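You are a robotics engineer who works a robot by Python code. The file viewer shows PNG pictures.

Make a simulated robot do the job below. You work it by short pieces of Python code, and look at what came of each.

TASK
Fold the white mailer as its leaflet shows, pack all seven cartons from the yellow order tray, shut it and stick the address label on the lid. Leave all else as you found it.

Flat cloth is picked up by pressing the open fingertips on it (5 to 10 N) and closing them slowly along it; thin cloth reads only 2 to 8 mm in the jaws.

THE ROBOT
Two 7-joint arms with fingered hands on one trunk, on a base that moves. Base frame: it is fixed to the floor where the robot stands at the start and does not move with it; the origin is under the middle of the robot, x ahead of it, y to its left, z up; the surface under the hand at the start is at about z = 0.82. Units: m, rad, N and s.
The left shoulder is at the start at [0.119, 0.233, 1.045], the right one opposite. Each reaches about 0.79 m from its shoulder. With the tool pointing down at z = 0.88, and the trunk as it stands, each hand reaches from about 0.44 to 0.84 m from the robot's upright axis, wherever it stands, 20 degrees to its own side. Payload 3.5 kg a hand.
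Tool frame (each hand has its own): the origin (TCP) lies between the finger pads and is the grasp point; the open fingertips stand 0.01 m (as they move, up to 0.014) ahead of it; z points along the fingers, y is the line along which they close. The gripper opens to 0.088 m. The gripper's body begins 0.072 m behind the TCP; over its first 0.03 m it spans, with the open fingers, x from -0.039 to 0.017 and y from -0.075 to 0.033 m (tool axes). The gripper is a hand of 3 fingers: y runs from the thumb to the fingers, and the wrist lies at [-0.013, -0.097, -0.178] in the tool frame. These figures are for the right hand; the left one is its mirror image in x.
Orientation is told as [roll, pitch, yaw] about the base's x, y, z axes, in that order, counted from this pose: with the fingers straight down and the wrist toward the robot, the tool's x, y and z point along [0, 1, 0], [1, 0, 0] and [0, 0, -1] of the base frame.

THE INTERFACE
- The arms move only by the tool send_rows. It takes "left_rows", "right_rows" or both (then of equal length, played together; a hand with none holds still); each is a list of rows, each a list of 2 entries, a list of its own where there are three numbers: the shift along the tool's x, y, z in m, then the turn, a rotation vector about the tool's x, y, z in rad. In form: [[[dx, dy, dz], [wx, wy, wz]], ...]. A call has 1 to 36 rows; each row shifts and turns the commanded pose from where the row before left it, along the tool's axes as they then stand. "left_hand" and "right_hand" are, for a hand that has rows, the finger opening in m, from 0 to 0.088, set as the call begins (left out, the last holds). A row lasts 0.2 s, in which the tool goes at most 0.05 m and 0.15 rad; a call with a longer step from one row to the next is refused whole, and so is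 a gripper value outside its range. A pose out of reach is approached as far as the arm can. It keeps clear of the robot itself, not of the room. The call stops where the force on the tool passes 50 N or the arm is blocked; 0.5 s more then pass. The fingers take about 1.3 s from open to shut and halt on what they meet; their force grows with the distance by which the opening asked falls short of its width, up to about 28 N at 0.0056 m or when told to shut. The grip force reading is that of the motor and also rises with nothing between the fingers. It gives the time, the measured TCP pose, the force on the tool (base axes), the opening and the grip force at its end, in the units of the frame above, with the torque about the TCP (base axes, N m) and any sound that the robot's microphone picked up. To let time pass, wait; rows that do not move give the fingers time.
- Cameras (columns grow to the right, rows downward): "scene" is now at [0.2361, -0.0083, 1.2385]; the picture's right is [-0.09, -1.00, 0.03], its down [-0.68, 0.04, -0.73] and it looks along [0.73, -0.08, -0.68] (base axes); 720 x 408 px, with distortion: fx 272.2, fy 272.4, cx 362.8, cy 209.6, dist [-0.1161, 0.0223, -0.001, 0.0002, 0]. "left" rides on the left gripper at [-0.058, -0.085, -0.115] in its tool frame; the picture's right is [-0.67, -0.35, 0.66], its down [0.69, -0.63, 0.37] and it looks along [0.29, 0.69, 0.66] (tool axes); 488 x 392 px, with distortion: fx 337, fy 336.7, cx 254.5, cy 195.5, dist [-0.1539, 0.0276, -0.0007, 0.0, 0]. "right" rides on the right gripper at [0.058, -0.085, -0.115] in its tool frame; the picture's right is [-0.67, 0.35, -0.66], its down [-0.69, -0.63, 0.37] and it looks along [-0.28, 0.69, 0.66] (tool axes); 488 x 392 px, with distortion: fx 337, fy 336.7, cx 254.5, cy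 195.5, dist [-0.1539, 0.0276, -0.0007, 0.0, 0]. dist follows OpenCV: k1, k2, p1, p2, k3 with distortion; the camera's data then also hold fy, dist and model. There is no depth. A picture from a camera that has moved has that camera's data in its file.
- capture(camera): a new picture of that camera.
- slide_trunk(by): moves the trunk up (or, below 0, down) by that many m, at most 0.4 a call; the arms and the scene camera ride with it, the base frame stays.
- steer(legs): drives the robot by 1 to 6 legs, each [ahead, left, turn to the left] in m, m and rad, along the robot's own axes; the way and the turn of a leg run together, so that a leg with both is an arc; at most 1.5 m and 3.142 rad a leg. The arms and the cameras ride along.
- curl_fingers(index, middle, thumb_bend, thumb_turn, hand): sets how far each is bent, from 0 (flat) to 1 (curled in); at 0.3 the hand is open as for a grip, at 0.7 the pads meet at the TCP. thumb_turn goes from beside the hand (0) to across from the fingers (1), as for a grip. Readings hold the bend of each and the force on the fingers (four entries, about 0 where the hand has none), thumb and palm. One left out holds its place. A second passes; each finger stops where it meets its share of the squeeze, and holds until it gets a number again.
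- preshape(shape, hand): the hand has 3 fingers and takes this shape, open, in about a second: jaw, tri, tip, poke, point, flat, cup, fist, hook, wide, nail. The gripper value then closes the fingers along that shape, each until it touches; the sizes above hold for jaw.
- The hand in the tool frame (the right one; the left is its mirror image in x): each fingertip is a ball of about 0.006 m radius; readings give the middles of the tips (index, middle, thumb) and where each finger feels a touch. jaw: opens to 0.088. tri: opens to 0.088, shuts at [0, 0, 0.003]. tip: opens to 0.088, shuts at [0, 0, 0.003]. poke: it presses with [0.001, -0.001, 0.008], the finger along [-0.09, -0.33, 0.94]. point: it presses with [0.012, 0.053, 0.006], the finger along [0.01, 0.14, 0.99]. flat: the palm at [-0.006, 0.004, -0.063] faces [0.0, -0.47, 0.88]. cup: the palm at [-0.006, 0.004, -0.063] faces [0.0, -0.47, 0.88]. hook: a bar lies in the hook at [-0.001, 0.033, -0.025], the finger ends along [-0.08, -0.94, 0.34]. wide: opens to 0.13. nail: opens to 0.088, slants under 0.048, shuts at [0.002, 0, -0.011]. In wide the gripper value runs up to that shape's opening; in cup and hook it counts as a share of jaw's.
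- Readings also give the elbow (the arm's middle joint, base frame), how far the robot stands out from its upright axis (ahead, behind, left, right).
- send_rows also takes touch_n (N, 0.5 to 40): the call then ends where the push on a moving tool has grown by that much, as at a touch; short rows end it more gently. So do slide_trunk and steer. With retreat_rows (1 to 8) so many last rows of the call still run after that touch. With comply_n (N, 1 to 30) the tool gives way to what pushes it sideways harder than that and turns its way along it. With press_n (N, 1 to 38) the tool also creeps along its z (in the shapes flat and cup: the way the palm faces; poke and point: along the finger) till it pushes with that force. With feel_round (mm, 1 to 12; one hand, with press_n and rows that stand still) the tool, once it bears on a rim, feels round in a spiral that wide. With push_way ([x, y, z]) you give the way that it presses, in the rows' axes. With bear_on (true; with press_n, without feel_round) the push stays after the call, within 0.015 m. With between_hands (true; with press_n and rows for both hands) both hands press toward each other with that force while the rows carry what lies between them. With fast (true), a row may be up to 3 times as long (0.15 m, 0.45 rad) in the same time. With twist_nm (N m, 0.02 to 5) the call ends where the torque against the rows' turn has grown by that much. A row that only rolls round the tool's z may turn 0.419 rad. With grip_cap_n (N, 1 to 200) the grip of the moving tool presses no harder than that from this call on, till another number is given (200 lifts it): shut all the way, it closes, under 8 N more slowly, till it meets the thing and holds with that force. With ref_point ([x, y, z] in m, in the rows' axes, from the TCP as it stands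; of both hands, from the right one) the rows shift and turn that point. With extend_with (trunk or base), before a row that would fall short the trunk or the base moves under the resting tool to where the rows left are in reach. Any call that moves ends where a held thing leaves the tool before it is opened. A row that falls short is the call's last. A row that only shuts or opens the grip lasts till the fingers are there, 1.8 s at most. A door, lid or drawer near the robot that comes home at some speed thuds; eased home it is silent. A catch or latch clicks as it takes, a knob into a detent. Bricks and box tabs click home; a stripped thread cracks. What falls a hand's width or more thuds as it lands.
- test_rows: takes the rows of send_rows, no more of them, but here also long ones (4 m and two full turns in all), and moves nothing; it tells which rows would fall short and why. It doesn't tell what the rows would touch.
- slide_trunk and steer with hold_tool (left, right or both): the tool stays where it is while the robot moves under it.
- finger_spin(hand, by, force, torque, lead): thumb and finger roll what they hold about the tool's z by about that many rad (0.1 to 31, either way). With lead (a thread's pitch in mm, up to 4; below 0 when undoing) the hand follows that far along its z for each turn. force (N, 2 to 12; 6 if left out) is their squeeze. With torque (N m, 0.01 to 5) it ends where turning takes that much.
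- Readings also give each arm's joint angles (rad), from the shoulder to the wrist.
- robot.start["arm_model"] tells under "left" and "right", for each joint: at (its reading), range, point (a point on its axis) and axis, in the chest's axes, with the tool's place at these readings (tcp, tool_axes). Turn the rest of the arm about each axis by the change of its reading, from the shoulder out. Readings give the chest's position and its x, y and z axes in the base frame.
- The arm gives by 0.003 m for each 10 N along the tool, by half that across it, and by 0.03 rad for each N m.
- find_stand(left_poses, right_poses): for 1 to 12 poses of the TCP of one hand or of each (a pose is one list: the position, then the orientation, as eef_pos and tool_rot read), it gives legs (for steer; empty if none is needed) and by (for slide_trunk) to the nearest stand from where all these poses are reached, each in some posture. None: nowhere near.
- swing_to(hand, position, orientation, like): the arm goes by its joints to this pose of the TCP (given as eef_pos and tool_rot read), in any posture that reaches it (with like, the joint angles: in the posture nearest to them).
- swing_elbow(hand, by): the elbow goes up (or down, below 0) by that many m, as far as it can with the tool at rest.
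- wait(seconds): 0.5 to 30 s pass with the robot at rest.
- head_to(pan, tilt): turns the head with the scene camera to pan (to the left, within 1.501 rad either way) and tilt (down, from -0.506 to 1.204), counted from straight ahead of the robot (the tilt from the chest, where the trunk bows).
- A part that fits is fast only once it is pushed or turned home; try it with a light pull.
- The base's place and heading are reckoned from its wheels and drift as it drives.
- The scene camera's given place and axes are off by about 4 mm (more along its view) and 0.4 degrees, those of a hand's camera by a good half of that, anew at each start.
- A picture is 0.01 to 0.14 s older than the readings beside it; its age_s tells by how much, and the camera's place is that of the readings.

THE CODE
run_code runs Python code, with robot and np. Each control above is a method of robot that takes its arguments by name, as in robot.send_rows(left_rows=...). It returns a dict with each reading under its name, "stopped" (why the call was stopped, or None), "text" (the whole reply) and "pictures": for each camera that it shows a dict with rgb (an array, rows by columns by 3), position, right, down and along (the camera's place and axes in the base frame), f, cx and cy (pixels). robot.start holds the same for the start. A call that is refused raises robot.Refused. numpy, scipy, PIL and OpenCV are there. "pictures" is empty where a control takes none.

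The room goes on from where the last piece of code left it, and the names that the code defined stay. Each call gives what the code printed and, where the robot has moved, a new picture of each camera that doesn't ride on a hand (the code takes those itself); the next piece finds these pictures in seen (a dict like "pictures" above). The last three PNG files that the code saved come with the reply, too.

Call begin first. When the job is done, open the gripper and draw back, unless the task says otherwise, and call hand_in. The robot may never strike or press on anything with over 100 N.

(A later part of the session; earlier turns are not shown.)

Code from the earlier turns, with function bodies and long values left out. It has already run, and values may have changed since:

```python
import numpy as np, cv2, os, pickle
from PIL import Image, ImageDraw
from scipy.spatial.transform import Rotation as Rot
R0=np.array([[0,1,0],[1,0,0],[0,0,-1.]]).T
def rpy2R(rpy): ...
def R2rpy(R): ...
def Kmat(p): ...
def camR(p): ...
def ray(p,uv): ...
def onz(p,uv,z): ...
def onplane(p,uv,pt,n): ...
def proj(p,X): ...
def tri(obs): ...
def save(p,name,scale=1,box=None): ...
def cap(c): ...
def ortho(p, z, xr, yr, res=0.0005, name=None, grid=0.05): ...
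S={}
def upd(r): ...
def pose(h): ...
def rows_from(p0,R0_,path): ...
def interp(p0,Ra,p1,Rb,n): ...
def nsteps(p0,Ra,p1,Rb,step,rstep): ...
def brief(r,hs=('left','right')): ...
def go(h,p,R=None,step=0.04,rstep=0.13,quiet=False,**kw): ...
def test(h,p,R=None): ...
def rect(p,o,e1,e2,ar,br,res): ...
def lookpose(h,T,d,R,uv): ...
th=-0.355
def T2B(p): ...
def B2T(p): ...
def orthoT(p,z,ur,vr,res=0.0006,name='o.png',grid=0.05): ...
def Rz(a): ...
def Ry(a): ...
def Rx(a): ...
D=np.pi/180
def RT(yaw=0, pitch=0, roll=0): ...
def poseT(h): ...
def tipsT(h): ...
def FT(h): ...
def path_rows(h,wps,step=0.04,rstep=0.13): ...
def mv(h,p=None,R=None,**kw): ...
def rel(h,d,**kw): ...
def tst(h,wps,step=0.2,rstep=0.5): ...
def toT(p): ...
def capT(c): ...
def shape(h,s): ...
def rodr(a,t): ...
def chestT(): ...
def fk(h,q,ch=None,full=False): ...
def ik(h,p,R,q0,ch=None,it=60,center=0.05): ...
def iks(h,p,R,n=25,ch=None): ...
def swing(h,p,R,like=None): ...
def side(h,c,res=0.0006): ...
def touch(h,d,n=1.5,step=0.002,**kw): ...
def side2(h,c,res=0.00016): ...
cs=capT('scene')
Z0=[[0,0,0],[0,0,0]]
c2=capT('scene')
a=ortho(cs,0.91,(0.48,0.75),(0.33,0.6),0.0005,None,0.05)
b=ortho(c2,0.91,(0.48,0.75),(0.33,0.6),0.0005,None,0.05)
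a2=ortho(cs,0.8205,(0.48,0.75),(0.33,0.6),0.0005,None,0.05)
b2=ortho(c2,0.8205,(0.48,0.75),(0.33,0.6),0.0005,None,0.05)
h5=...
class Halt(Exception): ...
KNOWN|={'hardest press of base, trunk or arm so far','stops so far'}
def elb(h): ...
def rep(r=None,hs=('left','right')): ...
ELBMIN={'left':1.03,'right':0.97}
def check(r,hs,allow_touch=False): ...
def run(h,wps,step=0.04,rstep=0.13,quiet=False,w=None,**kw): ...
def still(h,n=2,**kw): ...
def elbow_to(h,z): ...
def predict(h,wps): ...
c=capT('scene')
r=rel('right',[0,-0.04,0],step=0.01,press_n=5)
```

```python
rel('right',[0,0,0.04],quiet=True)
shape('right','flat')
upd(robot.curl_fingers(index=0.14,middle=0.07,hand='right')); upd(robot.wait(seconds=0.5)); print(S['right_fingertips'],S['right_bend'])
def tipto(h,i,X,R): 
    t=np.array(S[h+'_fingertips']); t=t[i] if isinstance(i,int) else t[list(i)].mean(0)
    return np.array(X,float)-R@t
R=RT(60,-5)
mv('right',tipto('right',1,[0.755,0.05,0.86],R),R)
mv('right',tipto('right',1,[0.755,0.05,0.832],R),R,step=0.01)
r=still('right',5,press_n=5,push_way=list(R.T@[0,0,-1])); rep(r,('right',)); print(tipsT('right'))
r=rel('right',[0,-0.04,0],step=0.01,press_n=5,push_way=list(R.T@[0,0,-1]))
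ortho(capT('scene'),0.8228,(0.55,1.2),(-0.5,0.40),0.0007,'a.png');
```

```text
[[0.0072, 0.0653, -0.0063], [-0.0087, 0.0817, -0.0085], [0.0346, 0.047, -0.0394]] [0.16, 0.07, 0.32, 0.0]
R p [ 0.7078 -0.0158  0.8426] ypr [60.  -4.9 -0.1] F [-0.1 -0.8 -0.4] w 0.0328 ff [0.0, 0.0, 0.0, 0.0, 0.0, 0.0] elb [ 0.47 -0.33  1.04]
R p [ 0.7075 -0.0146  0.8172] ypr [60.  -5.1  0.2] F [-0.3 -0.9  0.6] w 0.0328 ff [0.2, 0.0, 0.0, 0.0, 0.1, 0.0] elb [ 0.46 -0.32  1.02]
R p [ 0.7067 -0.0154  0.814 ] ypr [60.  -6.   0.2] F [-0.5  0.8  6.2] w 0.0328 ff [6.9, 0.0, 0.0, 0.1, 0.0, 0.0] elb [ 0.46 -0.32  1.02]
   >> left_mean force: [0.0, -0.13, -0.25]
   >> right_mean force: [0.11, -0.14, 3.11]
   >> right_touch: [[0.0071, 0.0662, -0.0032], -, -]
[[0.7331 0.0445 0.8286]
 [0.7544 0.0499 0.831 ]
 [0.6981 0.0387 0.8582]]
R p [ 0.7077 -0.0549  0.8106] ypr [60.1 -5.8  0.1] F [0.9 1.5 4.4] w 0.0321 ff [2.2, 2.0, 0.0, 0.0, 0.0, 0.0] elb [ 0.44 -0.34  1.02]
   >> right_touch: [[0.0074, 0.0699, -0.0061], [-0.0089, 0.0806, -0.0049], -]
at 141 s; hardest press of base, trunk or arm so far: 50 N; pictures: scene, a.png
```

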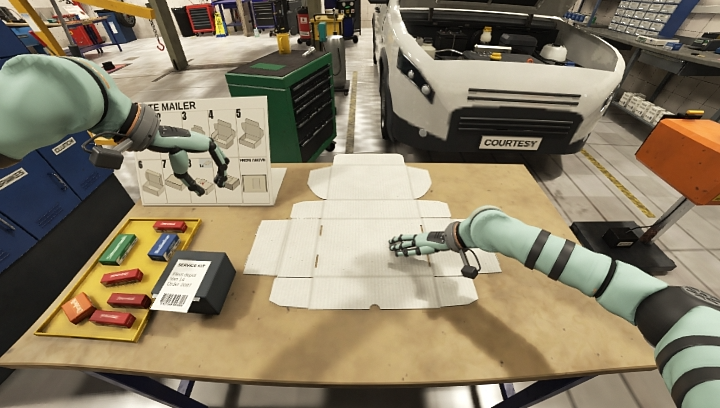

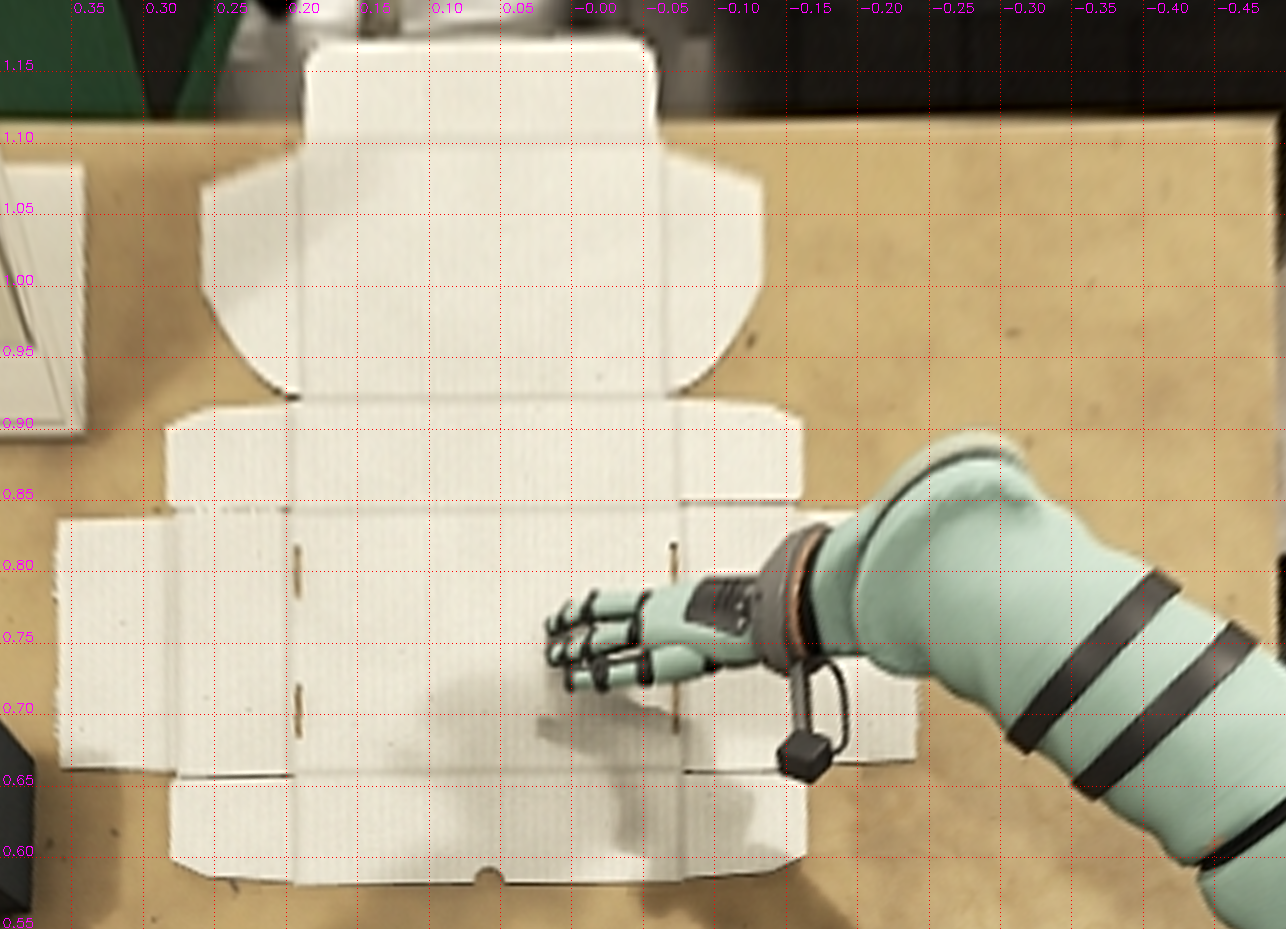

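```python
rel('right',[0,0,0.06],quiet=True)
mv('right',[0.62,-0.10,0.95],RT(30))
shape('left','flat'); upd(robot.curl_fingers(index=0.12,middle=0.1,hand='left')); upd(robot.wait(seconds=0.5)); print(S['left_fingertips'])
R=RT(-60,0)
pl=tipto('left',(0,1),[0.77,0.11,0.832],R)
mv('left',pl+[0,0,0.16],R); elbow_to('left',1.22); print(elb('left'))
print(predict('left',[(pl,R)]))
mv('left',pl+[0,0,0.08],R)
mv('left',pl+[0,0,0.02],R)
```

```text
R p [ 0.6205 -0.0995  0.9501] ypr [30.1 -0.4 -0.1] F [-0.5  0.1  0.5] w 0.0321 ff [0.1, 0.1, 0.0, 0.0, 0.0, 0.0] elb [ 0.4  -0.41  1.14]
[[-0.0083, 0.0701, -0.0092], [0.0094, 0.0772, -0.0072], [-0.0338, 0.0484, -0.0388]]
L p [0.7331 0.1732 0.9824] ypr [-60.2  -0.2   0.2] F [ 0.3 -0.3  0.8] w 0.0302 ff [0.0, 0.1, 0.0, 0.0, 0.0, 0.1] elb [0.5  0.47 1.13]
[0.4948 0.4614 1.2244]
{'elb': array([0.51, 0.44, 1.13]), 'zmin': np.float64(1.132), 'margin': 0.71, 'err': np.float64(0.0), 'q': array([ 1.53,  0.83, -1.7 ,  1.41,  2.01, -0.54, -0.21])}
L p [0.7315 0.1732 0.9036] ypr [-59.8   0.1  -0.1] F [-0.8 -0.3 -0.6] w 0.0302 ff [0.1, 0.0, 0.0, 0.0, 0.0, 0.1] elb [0.5  0.45 1.19]
L p [0.7324 0.1733 0.845 ] ypr [-60.4   0.    0.1] F [-0.  -0.4  0.5] w 0.0302 ff [0.0, 0.0, 0.1, 0.0, 0.0, 0.0] elb [0.51 0.44 1.15]
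at 151 s; hardest press of base, trunk or arm so far: 50 N; pictures: scene
```

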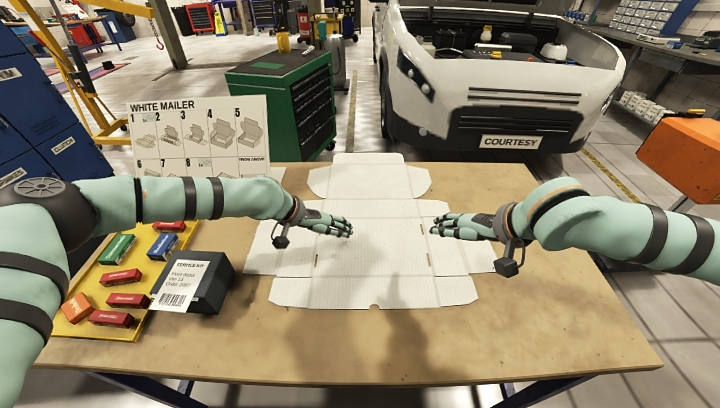

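```python
def hold(h,X,R,n=8,idx=(0,1)):
    p=tipto(h,idx,X,R)
    mv(h,p+[0,0,0.012],R,quiet=True); mv(h,p+[0,0,0.002],R,step=0.005,quiet=True)
    r=still(h,5,press_n=n,push_way=list(R.T@[0,0,-1]),bear_on=True); rep(r,(h,)); return r
hold('left',[0.775,0.11,0.831],RT(-65,10))
shape('right','nail'); still('right',3,right_hand=0.04)
upd(robot.curl_fingers(index=0.1,middle=0.1,hand='right')); upd(robot.wait(seconds=1)); print(S['right_fingertips'])
R=RT(0,3)
pr=tipto('right',2,[0.566,0.0,0.84],R)
print(predict('right',[(pr,R)]))
mv('right',pr+[0,0,0.04],R); mv('right',pr,R)
r=still('right',5,press_n=2,push_way=list(R.T@[0,0,-1])); rep(r); print(tipsT('right'))
save(capT('right'),'r.png',2.5)
```

```text
L p [0.7447 0.177  0.8311] ypr [-64.7   8.5   0.3] F [-0.7  1.   8.4] w 0.0302 ff [0.0, 7.6, 0.0, 0.0, 0.0, 0.0] elb [0.52 0.42 1.14]
   >> left_mean force: [-0.07, 1.18, 4.74]
   >> left_still pressing with: 8
   >> left_touch: [-, [0.008, 0.0794, -0.0035], -]
   >> right_mean force: [0.06, -0.02, 0.21]
[[0.0084, 0.0655, -0.0088], [-0.0095, 0.0551, -0.0029], [0.0002, -0.0253, -0.0122]]
{'elb': array([ 0.48, -0.3 ,  1.03]), 'zmin': np.float64(1.028), 'margin': 0.24, 'err': np.float64(0.0), 'q': array([ 1.14,  0.78, -1.27,  2.15,  1.15, -1.89,  2.19])}
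R p [0.5914 0.0023 0.8657] ypr [-0.1  2.9 -0.2] F [-0.5 -0.1  0.4] w 0.0836 ff [0.0, 0.0, 0.0, 0.0, 0.0, 0.1] elb [ 0.49 -0.3   1.06]
   >> left_still pressing with: 8
   >> left_touch: [[-0.0078, 0.0686, -0.0054], [0.0091, 0.0819, -0.0062], -]
R p [ 0.5903 -0.001   0.8274] ypr [0.1 3.  0.1] F [0.4 0.5 1.5] w 0.0836 ff [0.0, 0.5, 0.0, 0.0, 0.0, 0.0] elb [ 0.48 -0.3   1.03]
   >> left_still pressing with: 8
   >> left_touch: [-, [0.0079, 0.0838, -0.0071], -]
   >> right_touch: [-, [-0.0089, 0.0773, -0.0008], -]
L p [0.7448 0.1763 0.8278] ypr [-64.7   8.3   0.3] F [-0.1 -0.   9.6] w 0.0309 ff [3.2, 6.2, 0.0, 0.0, 0.0, 0.1] elb [0.52 0.42 1.14]
R p [ 0.5897 -0.0004  0.8244] ypr [0.1 2.8 0.3] F [1.5 0.1 1.4] w 0.0836 ff [0.0, 1.1, 0.0, 0.0, 0.0, 0.0] elb [ 0.48 -0.3   1.03]
   >> left_mean force: [-0.17, 0.79, 7.49]
   >> left_still pressing with: 8
   >> left_touch: [[-0.0081, 0.0695, -0.0055], [0.0079, 0.0831, -0.007], -]
   >> right_mean force: [-0.46, 0.13, 1.31]
   >> right_touch: [-, [-0.0091, 0.078, -0.0023], -]
[[ 0.6621  0.0082  0.8333]
 [ 0.6669 -0.0092  0.8277]
 [ 0.5641  0.0003  0.8382]]
at 164 s; hardest press of base, trunk or arm so far: 50 N; pictures: scene, r.png
```

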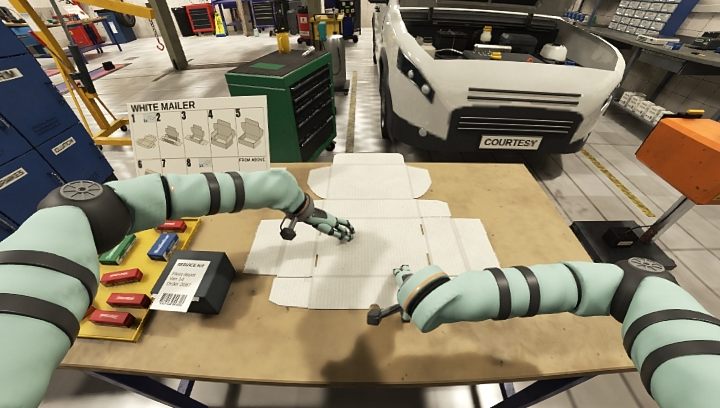

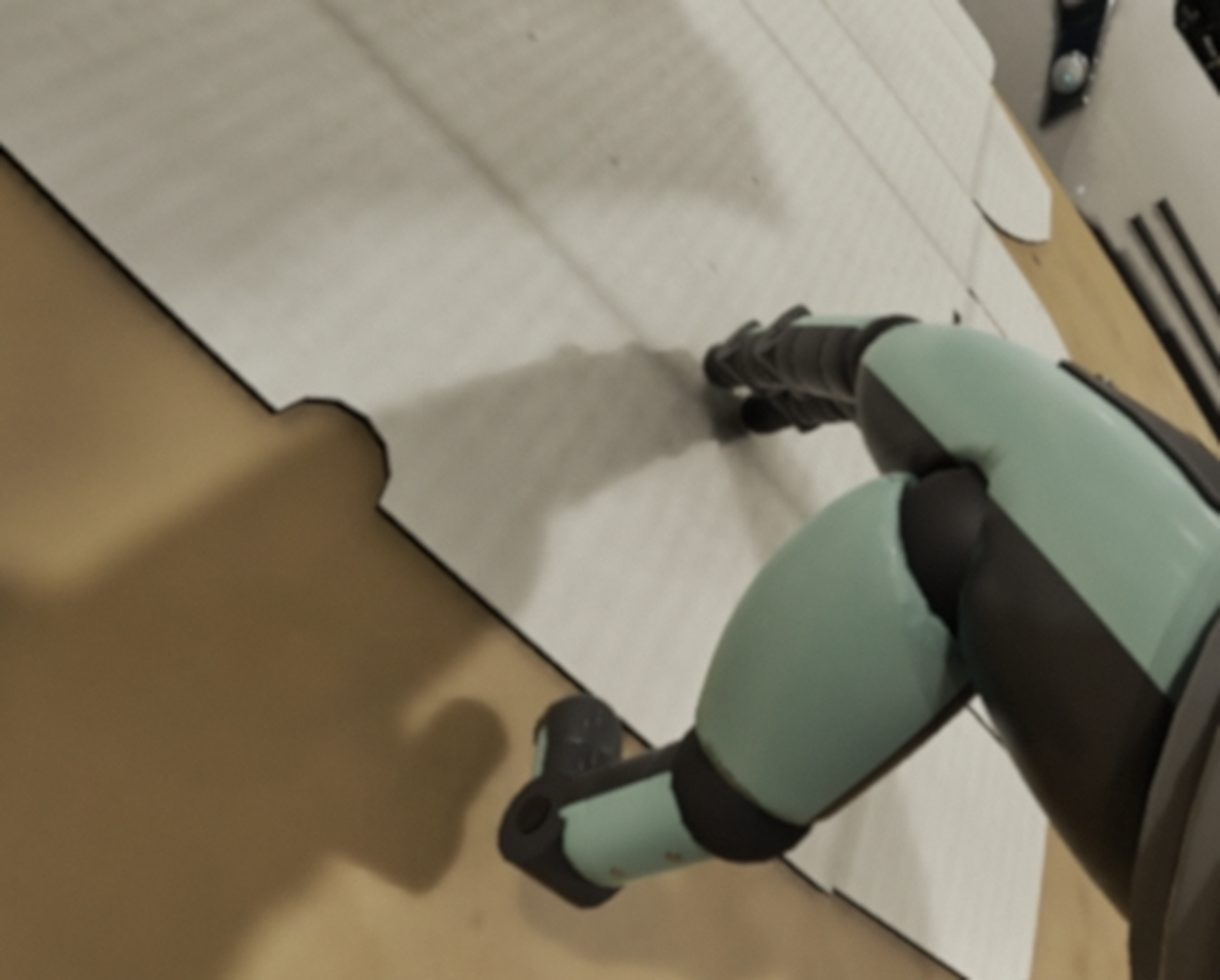

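```python
rel('right',[0,0,0.025],quiet=True)
upd(robot.curl_fingers(index=0.92,middle=0.92,hand='right')); upd(robot.wait(seconds=1.5)); print(S['right_fingertips'],S['right_bend'])
R=RT(0,4)
pr=tipto('right',2,[0.566,0.0,0.832],R)
mv('right',pr,R,step=0.01)
r=still('right',6,press_n=2,push_way=list(R.T@[0,0,-1])); rep(r,('right',)); print(tipsT('right'))
save(capT('right'),'r.png',2.5)
```

```text
[[0.0028, -0.014, -0.0282], [-0.009, -0.0133, -0.0331], [0.0, -0.0255, -0.0126]] [0.88, 0.9, 0.39, 1.0]
R p [ 0.591  -0.001   0.8167] ypr [ 0.   4.2 -0.4] F [0.2 0.5 0.6] w 0.0127 ff [0.0, 0.0, 0.0, 0.0, 0.0, 0.0] elb [ 0.48 -0.3   1.03]
   >> left_still pressing with: 8
   >> left_touch: [-, [0.0081, 0.0845, -0.0069], -]
R p [ 0.5923 -0.0015  0.8131] ypr [ 0.   4.2 -0.4] F [-0.5  0.8  0.6] w 0.0127 ff [0.0, 0.0, 0.0, 0.1, 1.1, 0.1] elb [ 0.48 -0.3   1.03]
   >> left_mean force: [-0.44, 1.02, 7.97]
   >> left_still pressing with: 8
   >> left_touch: [[-0.0079, 0.0698, -0.0057], [0.0079, 0.083, -0.0075], -]
   >> right_mean force: [-0.08, 0.05, 0.22]
   >> right_touch: [-, -, [-0.0031, -0.0219, -0.0058]]
[[ 0.5824  0.0017  0.8498]
 [ 0.582  -0.0089  0.85  ]
 [ 0.5677 -0.0014  0.8275]]
at 170 s; hardest press of base, trunk or arm so far: 50 N; pictures: scene, r.png
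```

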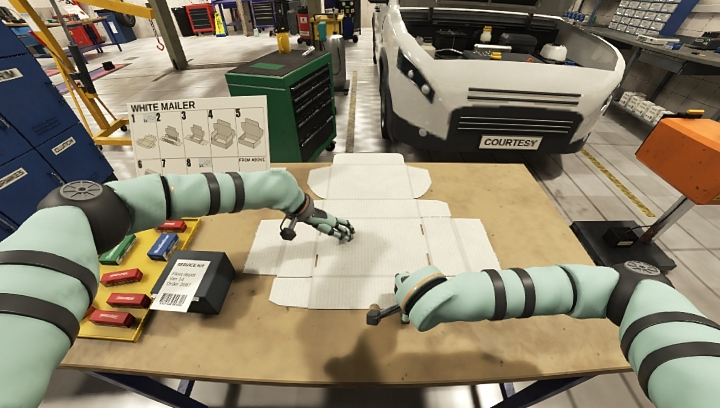

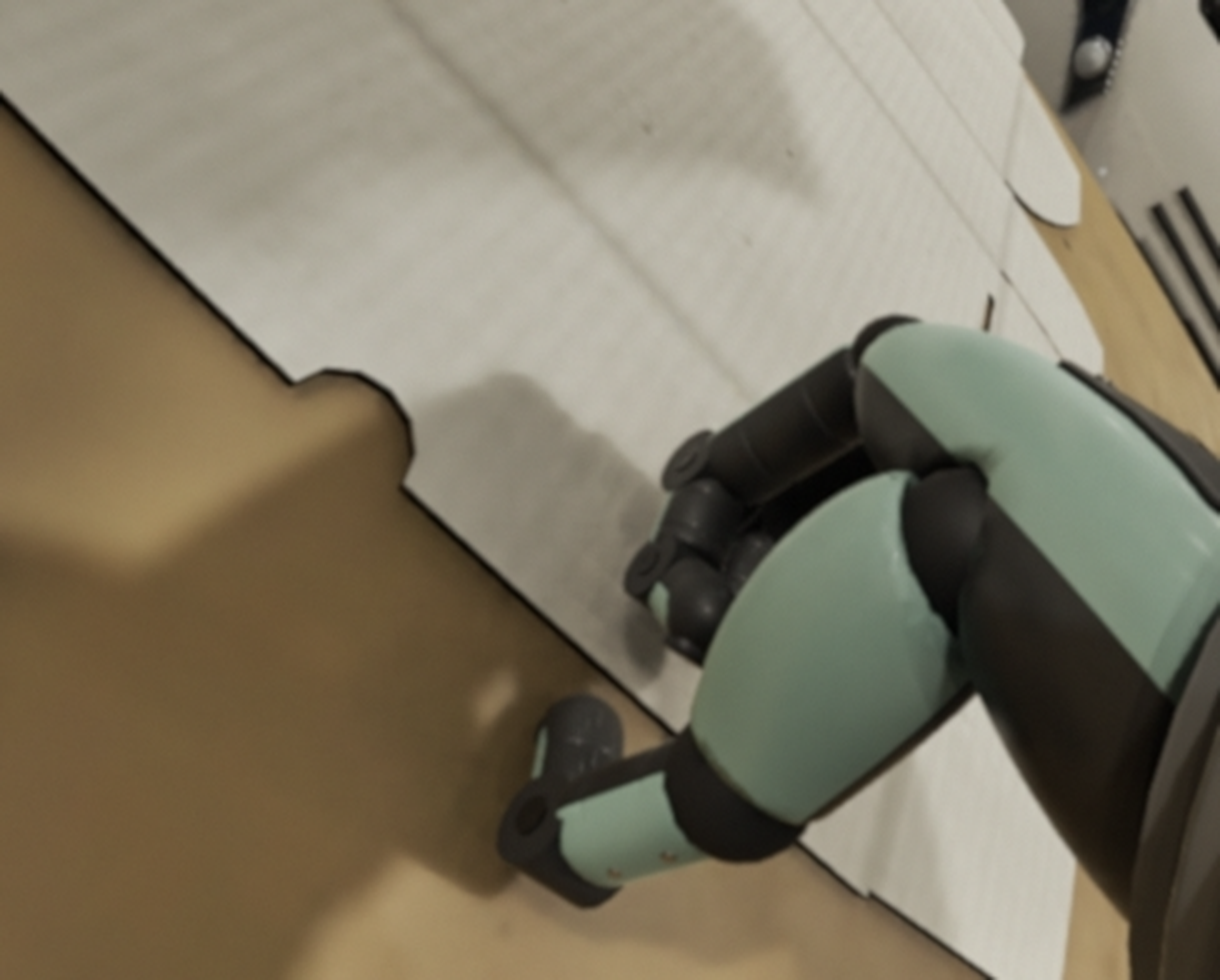

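```python
def touchT(h):
    p,R=poseT(h); out=[]
    for l in S['text'].split('\n'):
        if l.startswith(h+'_touch'):
            for t in eval(l.split(':',1)[1].replace('-,','None,').replace('-]','None]')): out.append(None if t is None else (p+R@np.array(t)).round(4))
    return out
def step_rel(h,d,n=1,tail=2,**kw):
    R=poseT(h)[1]; rows=[[list(map(float,R.T@np.array(d)/n)),[0,0,0]]]*n+[Z0]*tail
    r=upd(robot.send_rows(**{h+'_rows':rows},**kw)); check(r,(h,),'touch_n' in kw); return r
def MF(h): return (Rz(th).T@np.array(S.get(h+'_mean force',[0,0,0]))).round(1)
down=lambda h: list(poseT(h)[1].T@[0,0,-1])
for d in[0.005,0.002,0.002,0.0015,0.0015,0.0015]:
    r=step_rel('right',[d,0,0],2,3,press_n=2,push_way=down('right'))
    print(tipsT('right')[2],MF('right'),S['right_finger forces'],touchT('right'))
    if MF('right')[0]<-4: break
save(capT('right'),'r.png',2.5)
```

```text
[ 0.5722 -0.0013  0.8278] [-0.7  0.3  2.2] [0.0, 0.0, 0.0, 0.1, 2.8, 0.0] [None, None, array([ 0.5749, -0.0043,  0.8202])]
[ 0.5732 -0.0018  0.8281] [-0.3 -0.3  2.2] [0.1, 0.1, 0.1, 0.0, 2.9, 0.1] [None, None, array([ 0.5755, -0.0043,  0.8205])]
[ 0.5753 -0.0006  0.8278] [-0.4 -0.1  2. ] [0.1, 0.0, 0.0, 0.0, 2.8, 0.0] [None, None, array([ 0.5785, -0.0035,  0.8207])]
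[ 0.5765 -0.0005  0.8275] [-1.1 -0.2  1.5] [0.1, 0.1, 0.0, 0.0, 1.4, 0.1] [None, None, array([ 0.58  , -0.0033,  0.8205])]
[ 0.5767 -0.0001  0.8285] [-2.3 -0.5  1.8] [0.0, 0.0, 0.1, 0.0, 2.3, 0.0] [None, None, array([ 0.5793, -0.0007,  0.8235])]
[ 0.5768 -0.0016  0.8269] [-4.2 -0.3  2. ] [0.0, 0.0, 0.0, 0.1, 4.2, 0.0] [None, None, array([ 0.5808, -0.0021,  0.8222])]
at 179 s; hardest press of base, trunk or arm so far: 50 N; pictures: scene, r.png
```

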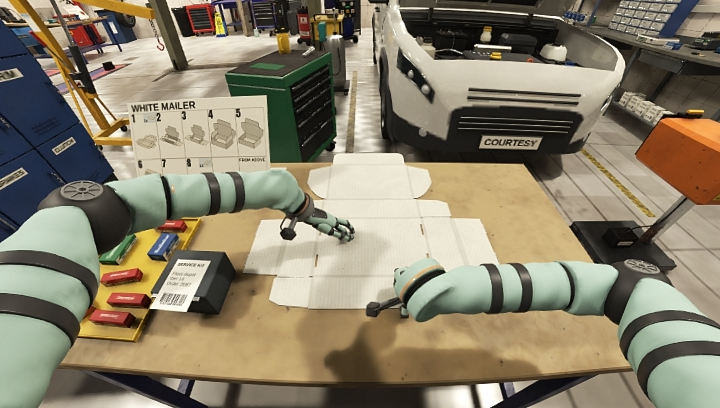

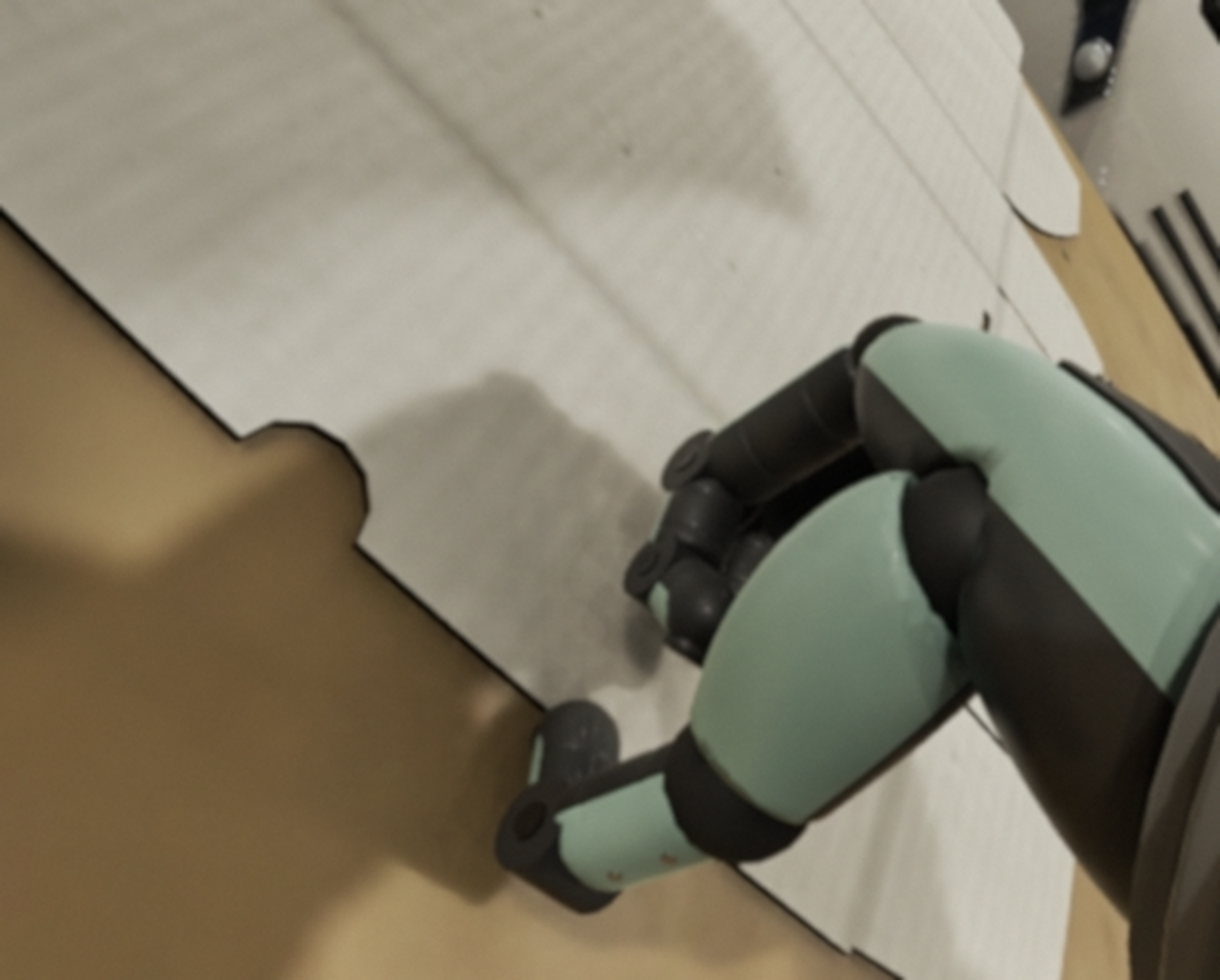

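```python
way=lambda h,d: list(map(float,poseT(h)[1].T@np.array(d,float)))
for i in range(2):
    r=step_rel('right',[0,0,0.008],6,3,press_n=4,push_way=way('right',[1,0,0]))
    print(tipsT('right')[2],MF('right'),S['right_finger forces'],touchT('right'))
save(capT('right'),'r.png',2.5)
```

```text
[ 0.5809 -0.0006  0.8361] [ 0.2 -0.1  0.1] [0.0, 0.0, 0.0, 0.0, 0.1, 0.0] []
[ 0.5906 -0.0001  0.8428] [0.1 0.2 0.3] [0.0, 0.0, 0.1, 0.1, 0.0, 0.0] []
at 184 s; hardest press of base, trunk or arm so far: 50 N; pictures: scene, r.png
```

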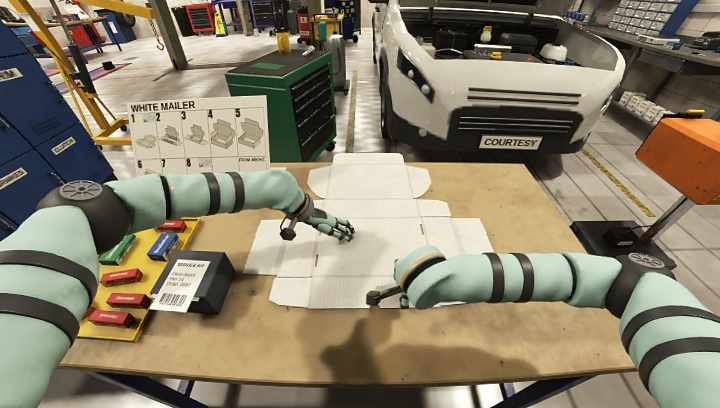

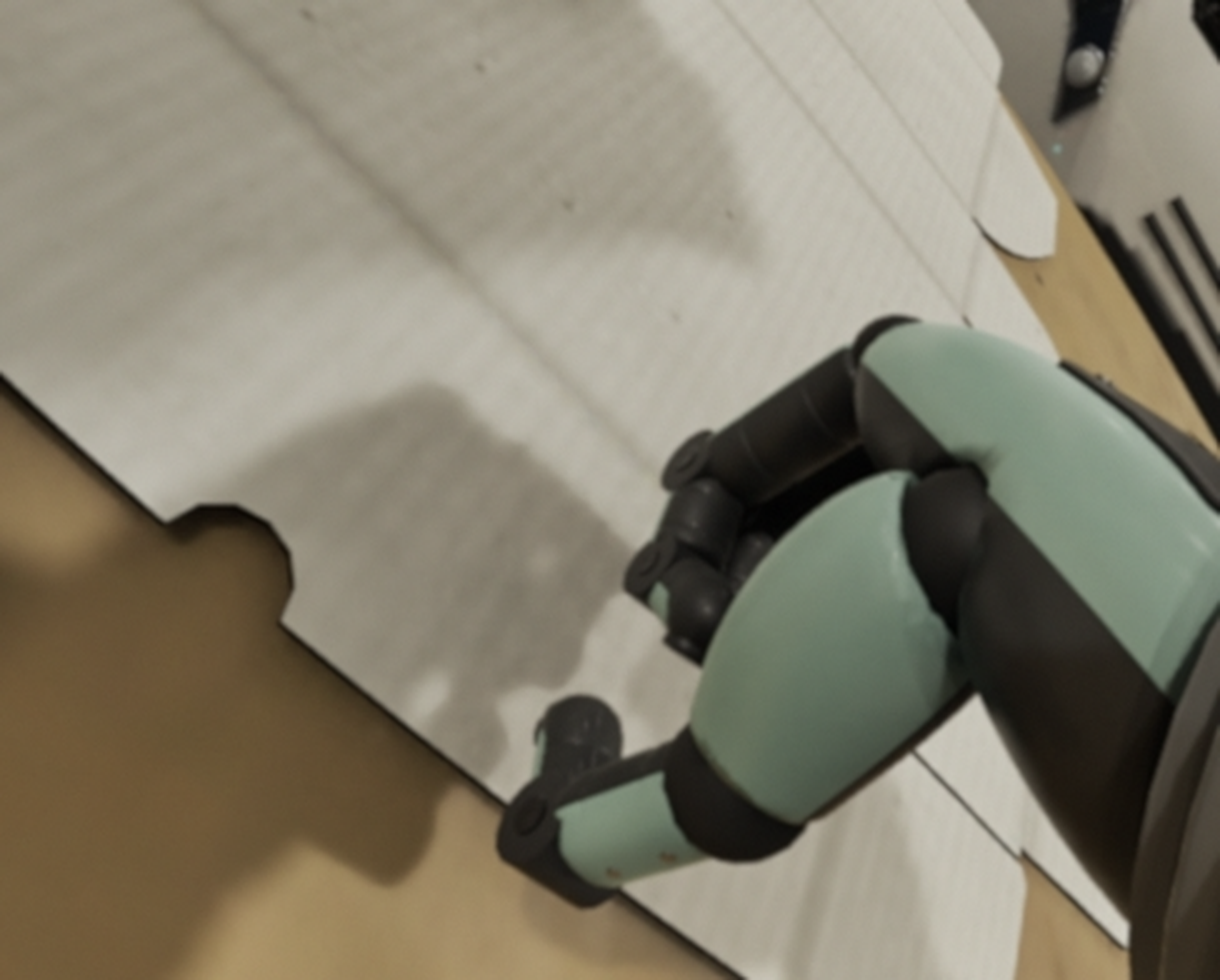

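```python
r=still('left',4,press_n=14,push_way=down('left'),bear_on=True)
def try_nail(R,pdown=3,push=7,v=0.0):
    mv('right',tipto('right',2,[0.568,v,0.838],R),R,quiet=True)
    mv('right',tipto('right',2,[0.568,v,0.830],R),R,step=0.004,quiet=True)
    still('right',7,press_n=pdown,push_way=down('right')); print('down',tipsT('right')[2],MF('right'),touchT('right'))
    for d in[0.004,0.002,0.002,0.0015,0.0015,0.0015,0.0015,0.0015]:
        r=step_rel('right',[d,0,0],2,3,press_n=pdown,push_way=down('right'))
        print(tipsT('right')[2],MF('right'),S['right_finger forces'][4],touchT('right')[2:])
        if MF('right')[0]<-push+1: break
    save(capT('right'),'r0.png',2)
    for i in range(4):
        r=step_rel('right',[0,0,0.002],3,2,press_n=push,push_way=way('right',[1,0,0]))
        print('up',tipsT('right')[2],MF('right'),S['right_finger forces'][4],touchT('right')[2:])
        if MF('right')[0]>-1: break
    save(capT('right'),'r.png',2)
try_nail(RT(0,-5,-4))
```

```text
down [0.5707 0.0011 0.8265] [-0.1  0.2  1.5] [None, None, array([0.5706, 0.0016, 0.8189])]
[0.574  0.0008 0.828 ] [-1.   0.4  2.7] 2.6 [array([0.5737, 0.0019, 0.8207])]
[0.5756 0.0007 0.8279] [-1.2  0.3  2.8] 2.9 [array([0.5765, 0.0014, 0.822 ])]
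[0.5769 0.0011 0.8276] [-2.6  0.5  2.8] 4.4 [array([0.5789, 0.0006, 0.8222])]
[0.5783 0.0019 0.8274] [-4.   0.4  3. ] 6.4 [array([0.5798, 0.0013, 0.8209])]
[0.5784 0.0019 0.8256] [-5.4 -0.9  3.8] 8.6 [array([0.5826, 0.001 , 0.8203])]
[0.5798 0.0005 0.8271] [-4.6 -1.3  3. ] 9.7 [array([0.5841, 0.0009, 0.8208])]
[0.5797 0.0001 0.826 ] [-5.6 -1.6  3.5] 13.7 [array([0.585 , 0.0006, 0.8214])]
[0.5822 0.0006 0.8254] [-6.1 -1.4  3.2] 12.8 [array([0.5859, 0.0015, 0.8217])]
up [0.5825 0.0009 0.8276] [-5.5 -2.3  0.3] 11.1 [array([ 0.5871, -0.0007,  0.8239])]
up [0.584  0.0007 0.8291] [-5.5 -2.7 -0.8] 11.4 [array([ 0.5889, -0.0011,  0.8241])]
up [ 0.584  -0.0005  0.8293] [-5.6 -2.7 -0.8] 11.6 [array([ 0.5882, -0.0014,  0.826 ])]
up [ 0.5868 -0.0006  0.8309] [-5.2 -2.4 -0.9] 10.2 [array([ 0.5918, -0.0015,  0.8278])]
at 204 s; hardest press of base, trunk or arm so far: 50 N; pictures: scene, r0.png, r.png
```

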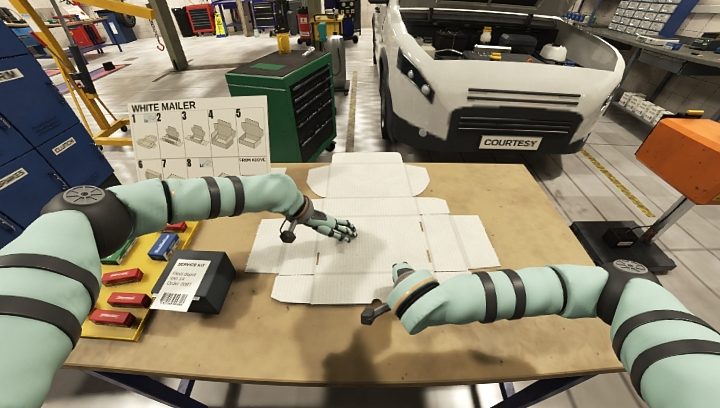

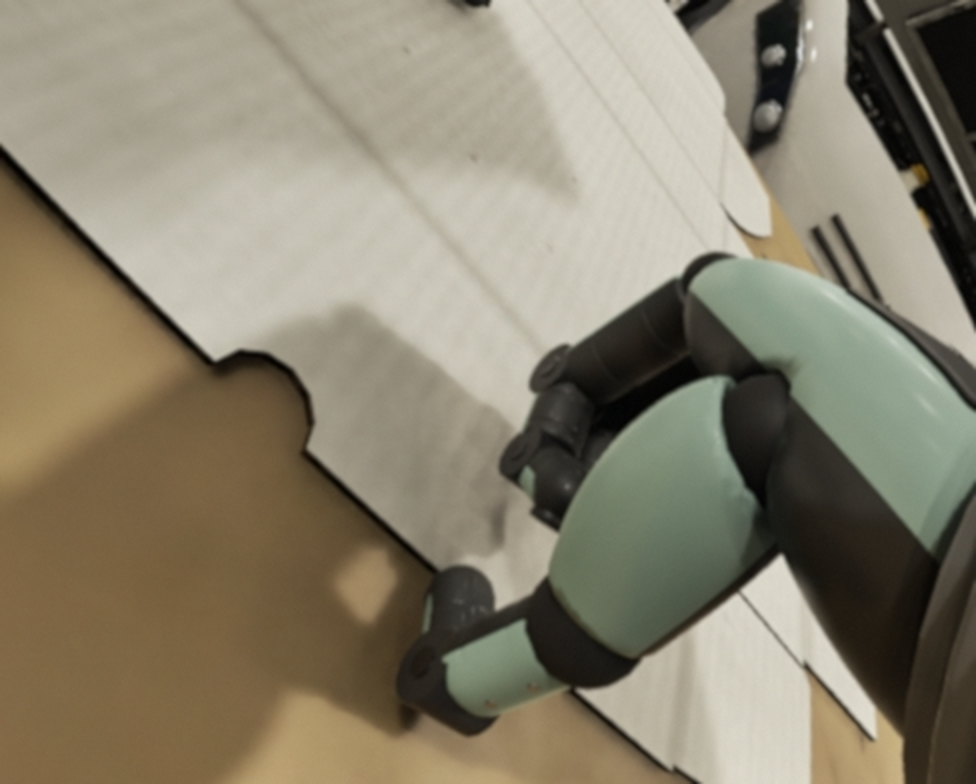

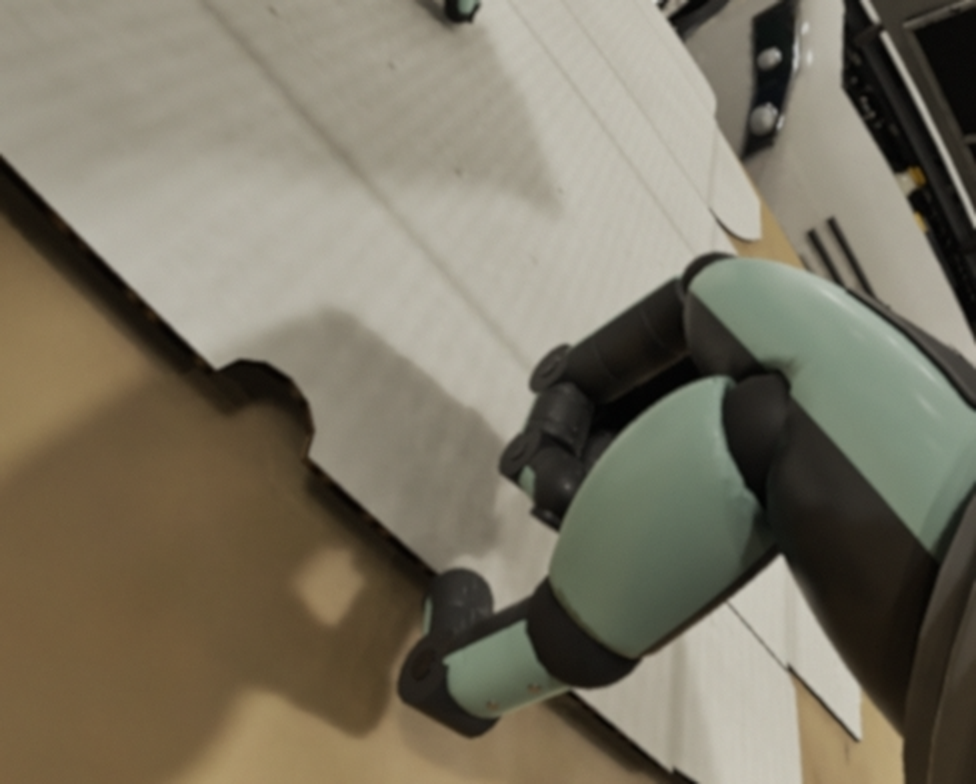

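```python
for i in range(5):
    tp=tipsT('right')[2]; a=np.arcsin(np.clip((tp[2]-0.827)/0.078,0,1))
    r=step_rel('right',[0.005*np.sin(a),0,0.005*np.cos(a)],4,2,press_n=4,push_way=way('right',[np.cos(a),0,-np.sin(a)]))
    print('up',round(a/D),tipsT('right')[2],MF('right'),S['right_finger forces'][4],touchT('right')[2:])
    if np.linalg.norm(MF('right'))<1: break
save(capT('right'),'r.png',2)
```

```text
up 3 [ 0.5864 -0.0008  0.8374] [-3.8 -2.9 -2.1] 8.4 [array([ 0.5906, -0.0013,  0.8331])]
up 8 [ 0.5867 -0.0006  0.8414] [-2.9 -2.9 -2.7] 7.5 [array([ 0.5919, -0.0024,  0.8374])]
up 11 [0.5884 0.0013 0.8461] [-3.9 -2.2 -3.4] 8.2 [array([ 0.5928, -0.0006,  0.8407])]
up 14 [ 0.5909 -0.0011  0.8522] [-4.6 -2.8 -2.8] 8.0 [array([ 0.5948, -0.0033,  0.8464])]
up 19 [ 0.5935 -0.001   0.8572] [-4.7 -2.5 -2.9] 8.0 [array([ 0.5973, -0.0035,  0.8509])]
at 212 s; hardest press of base, trunk or arm so far: 50 N; pictures: scene, r.png
```

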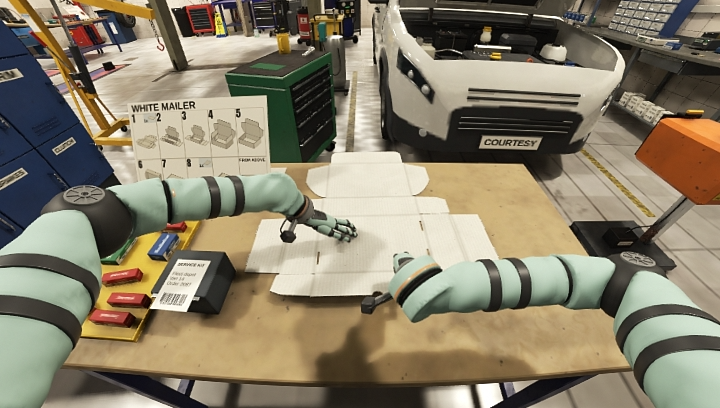

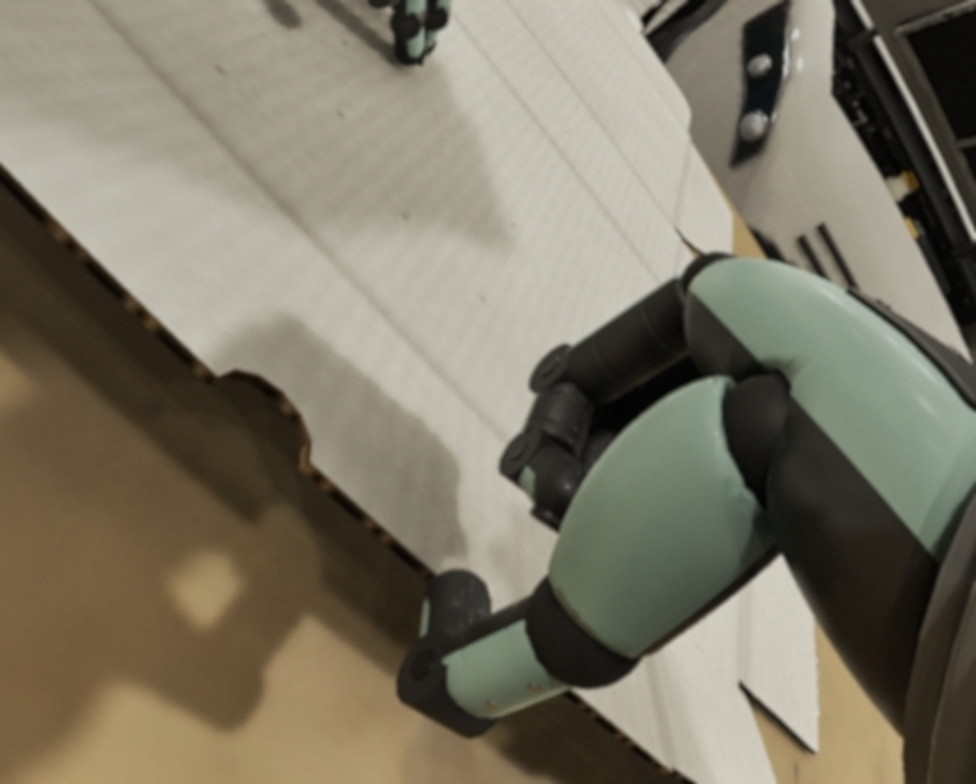

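```python
r=upd(robot.wait(seconds=0.5)); rep(r); print(tipsT('left'),touchT('left'))
c=capT('scene'); save(c,'s.png',4,(230,170,520,330))
save(capT('left'),'l.png',2)
```

```text
L p [0.7461 0.1762 0.8231] ypr [-64.5   7.4   0.4] F [ 0.6  2.4 12.8] w 0.0305 ff [0.0, 13.3, 0.0, 0.1, 0.0, 0.1] elb [0.52 0.42 1.13]
R p [ 0.6233 -0.0013  0.849 ] ypr [ 0.2 -4.9 -4. ] F [-3.7 -2.1 -2.7] w 0.0156 ff [0.0, 0.0, 0.0, 0.0, 7.6, 0.0] elb [ 0.49 -0.29  1.04]
   >> left_mean force: [1.83, 2.07, 13.32]
   >> left_still pressing with: 14
   >> left_touch: [-, [0.0113, 0.0881, -0.0125], -]
   >> right_mean force: [-5.37, -0.71, -2.67]
   >> right_touch: [-, -, [-0.0019, -0.0255, -0.0034]]
[[0.7724 0.0995 0.8314]
 [0.7943 0.1017 0.8284]
 [0.7384 0.1145 0.8564]] [None, array([0.7945, 0.1007, 0.8242]), None]
at 212 s; hardest press of base, trunk or arm so far: 50 N; pictures: scene, s.png, l.png
```

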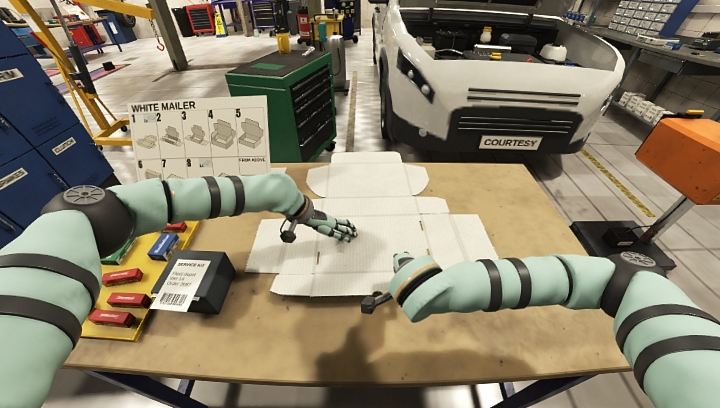

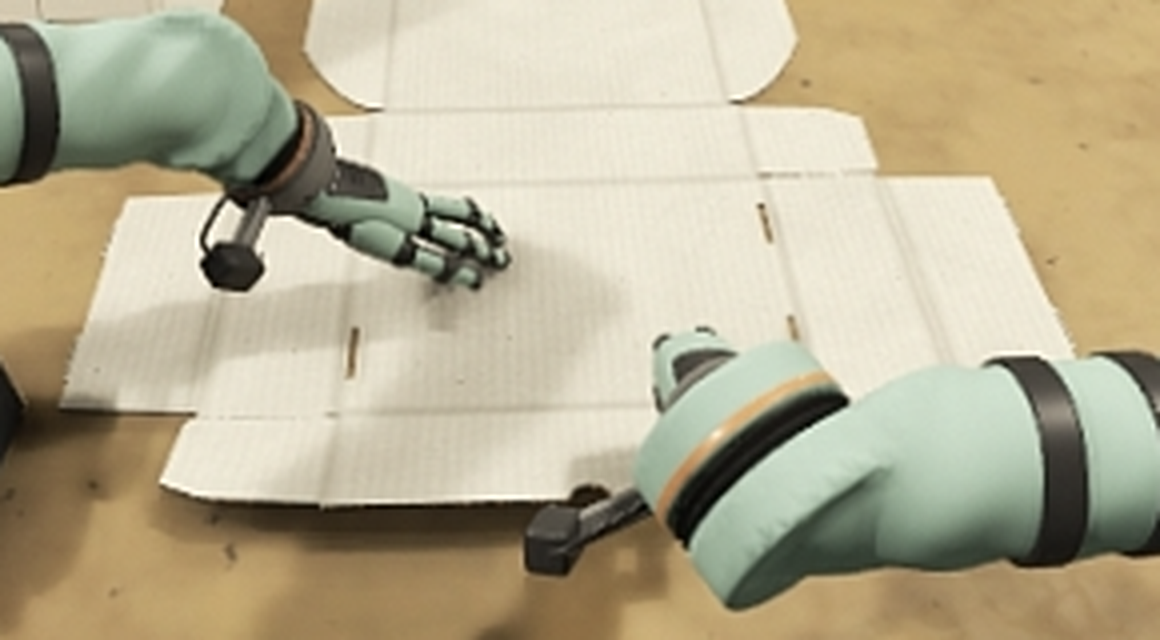

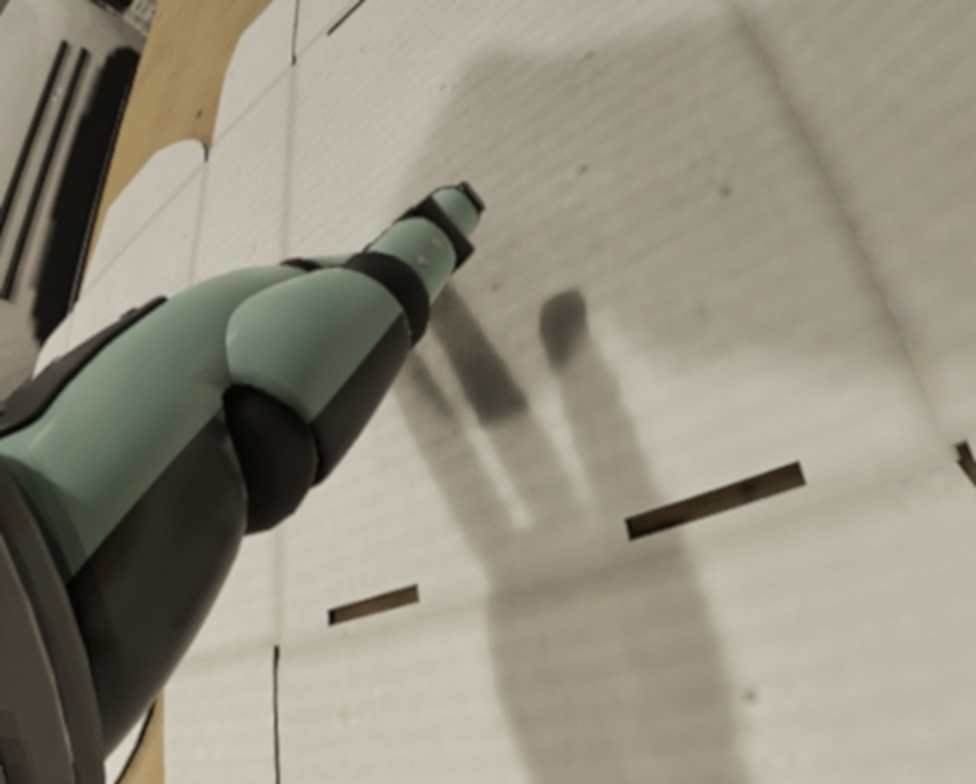

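```python
r=step_rel('left',[-0.04,0,0],10,3,press_n=14,push_way=down('left'),bear_on=True); rep(r); print(touchT('left'),touchT('right'),MF('left'),MF('right'))
c=capT('scene'); save(c,'s.png',4,(230,170,520,330)); save(capT('right'),'r.png',2)
```

```text
L p [0.7068 0.1759 0.8162] ypr [-64.1   7.2   0.5] F [ 6.1  0.7 13.2] w 0.0316 ff [0.0, 13.1, 0.1, 0.0, 0.1, 0.0] elb [0.52 0.43 1.15]
R p [ 0.6231 -0.0018  0.8484] ypr [ 0.2 -4.9 -4. ] F [-4.4 -2.8 -1.9] w 0.0155 ff [0.0, 0.0, 0.1, 0.1, 6.7, 0.0] elb [ 0.49 -0.29  1.04]
   >> left_mean force: [5.71, -1.4, 12.18]
   >> left_still pressing with: 14
   >> left_touch: [-, [0.0174, 0.0903, -0.0177], -]
   >> right_mean force: [-4.46, -0.87, -2.16]
   >> right_touch: [-, -, [-0.0014, -0.0252, -0.0037]]
[None, array([0.7625, 0.1008, 0.8226]), None] [None, None, array([ 0.5977, -0.0031,  0.85  ])] [ 5.8  0.7 12.2] [-3.9 -2.4 -2.2]
at 215 s; hardest press of base, trunk or arm so far: 50 N; pictures: scene, s.png, r.png
```

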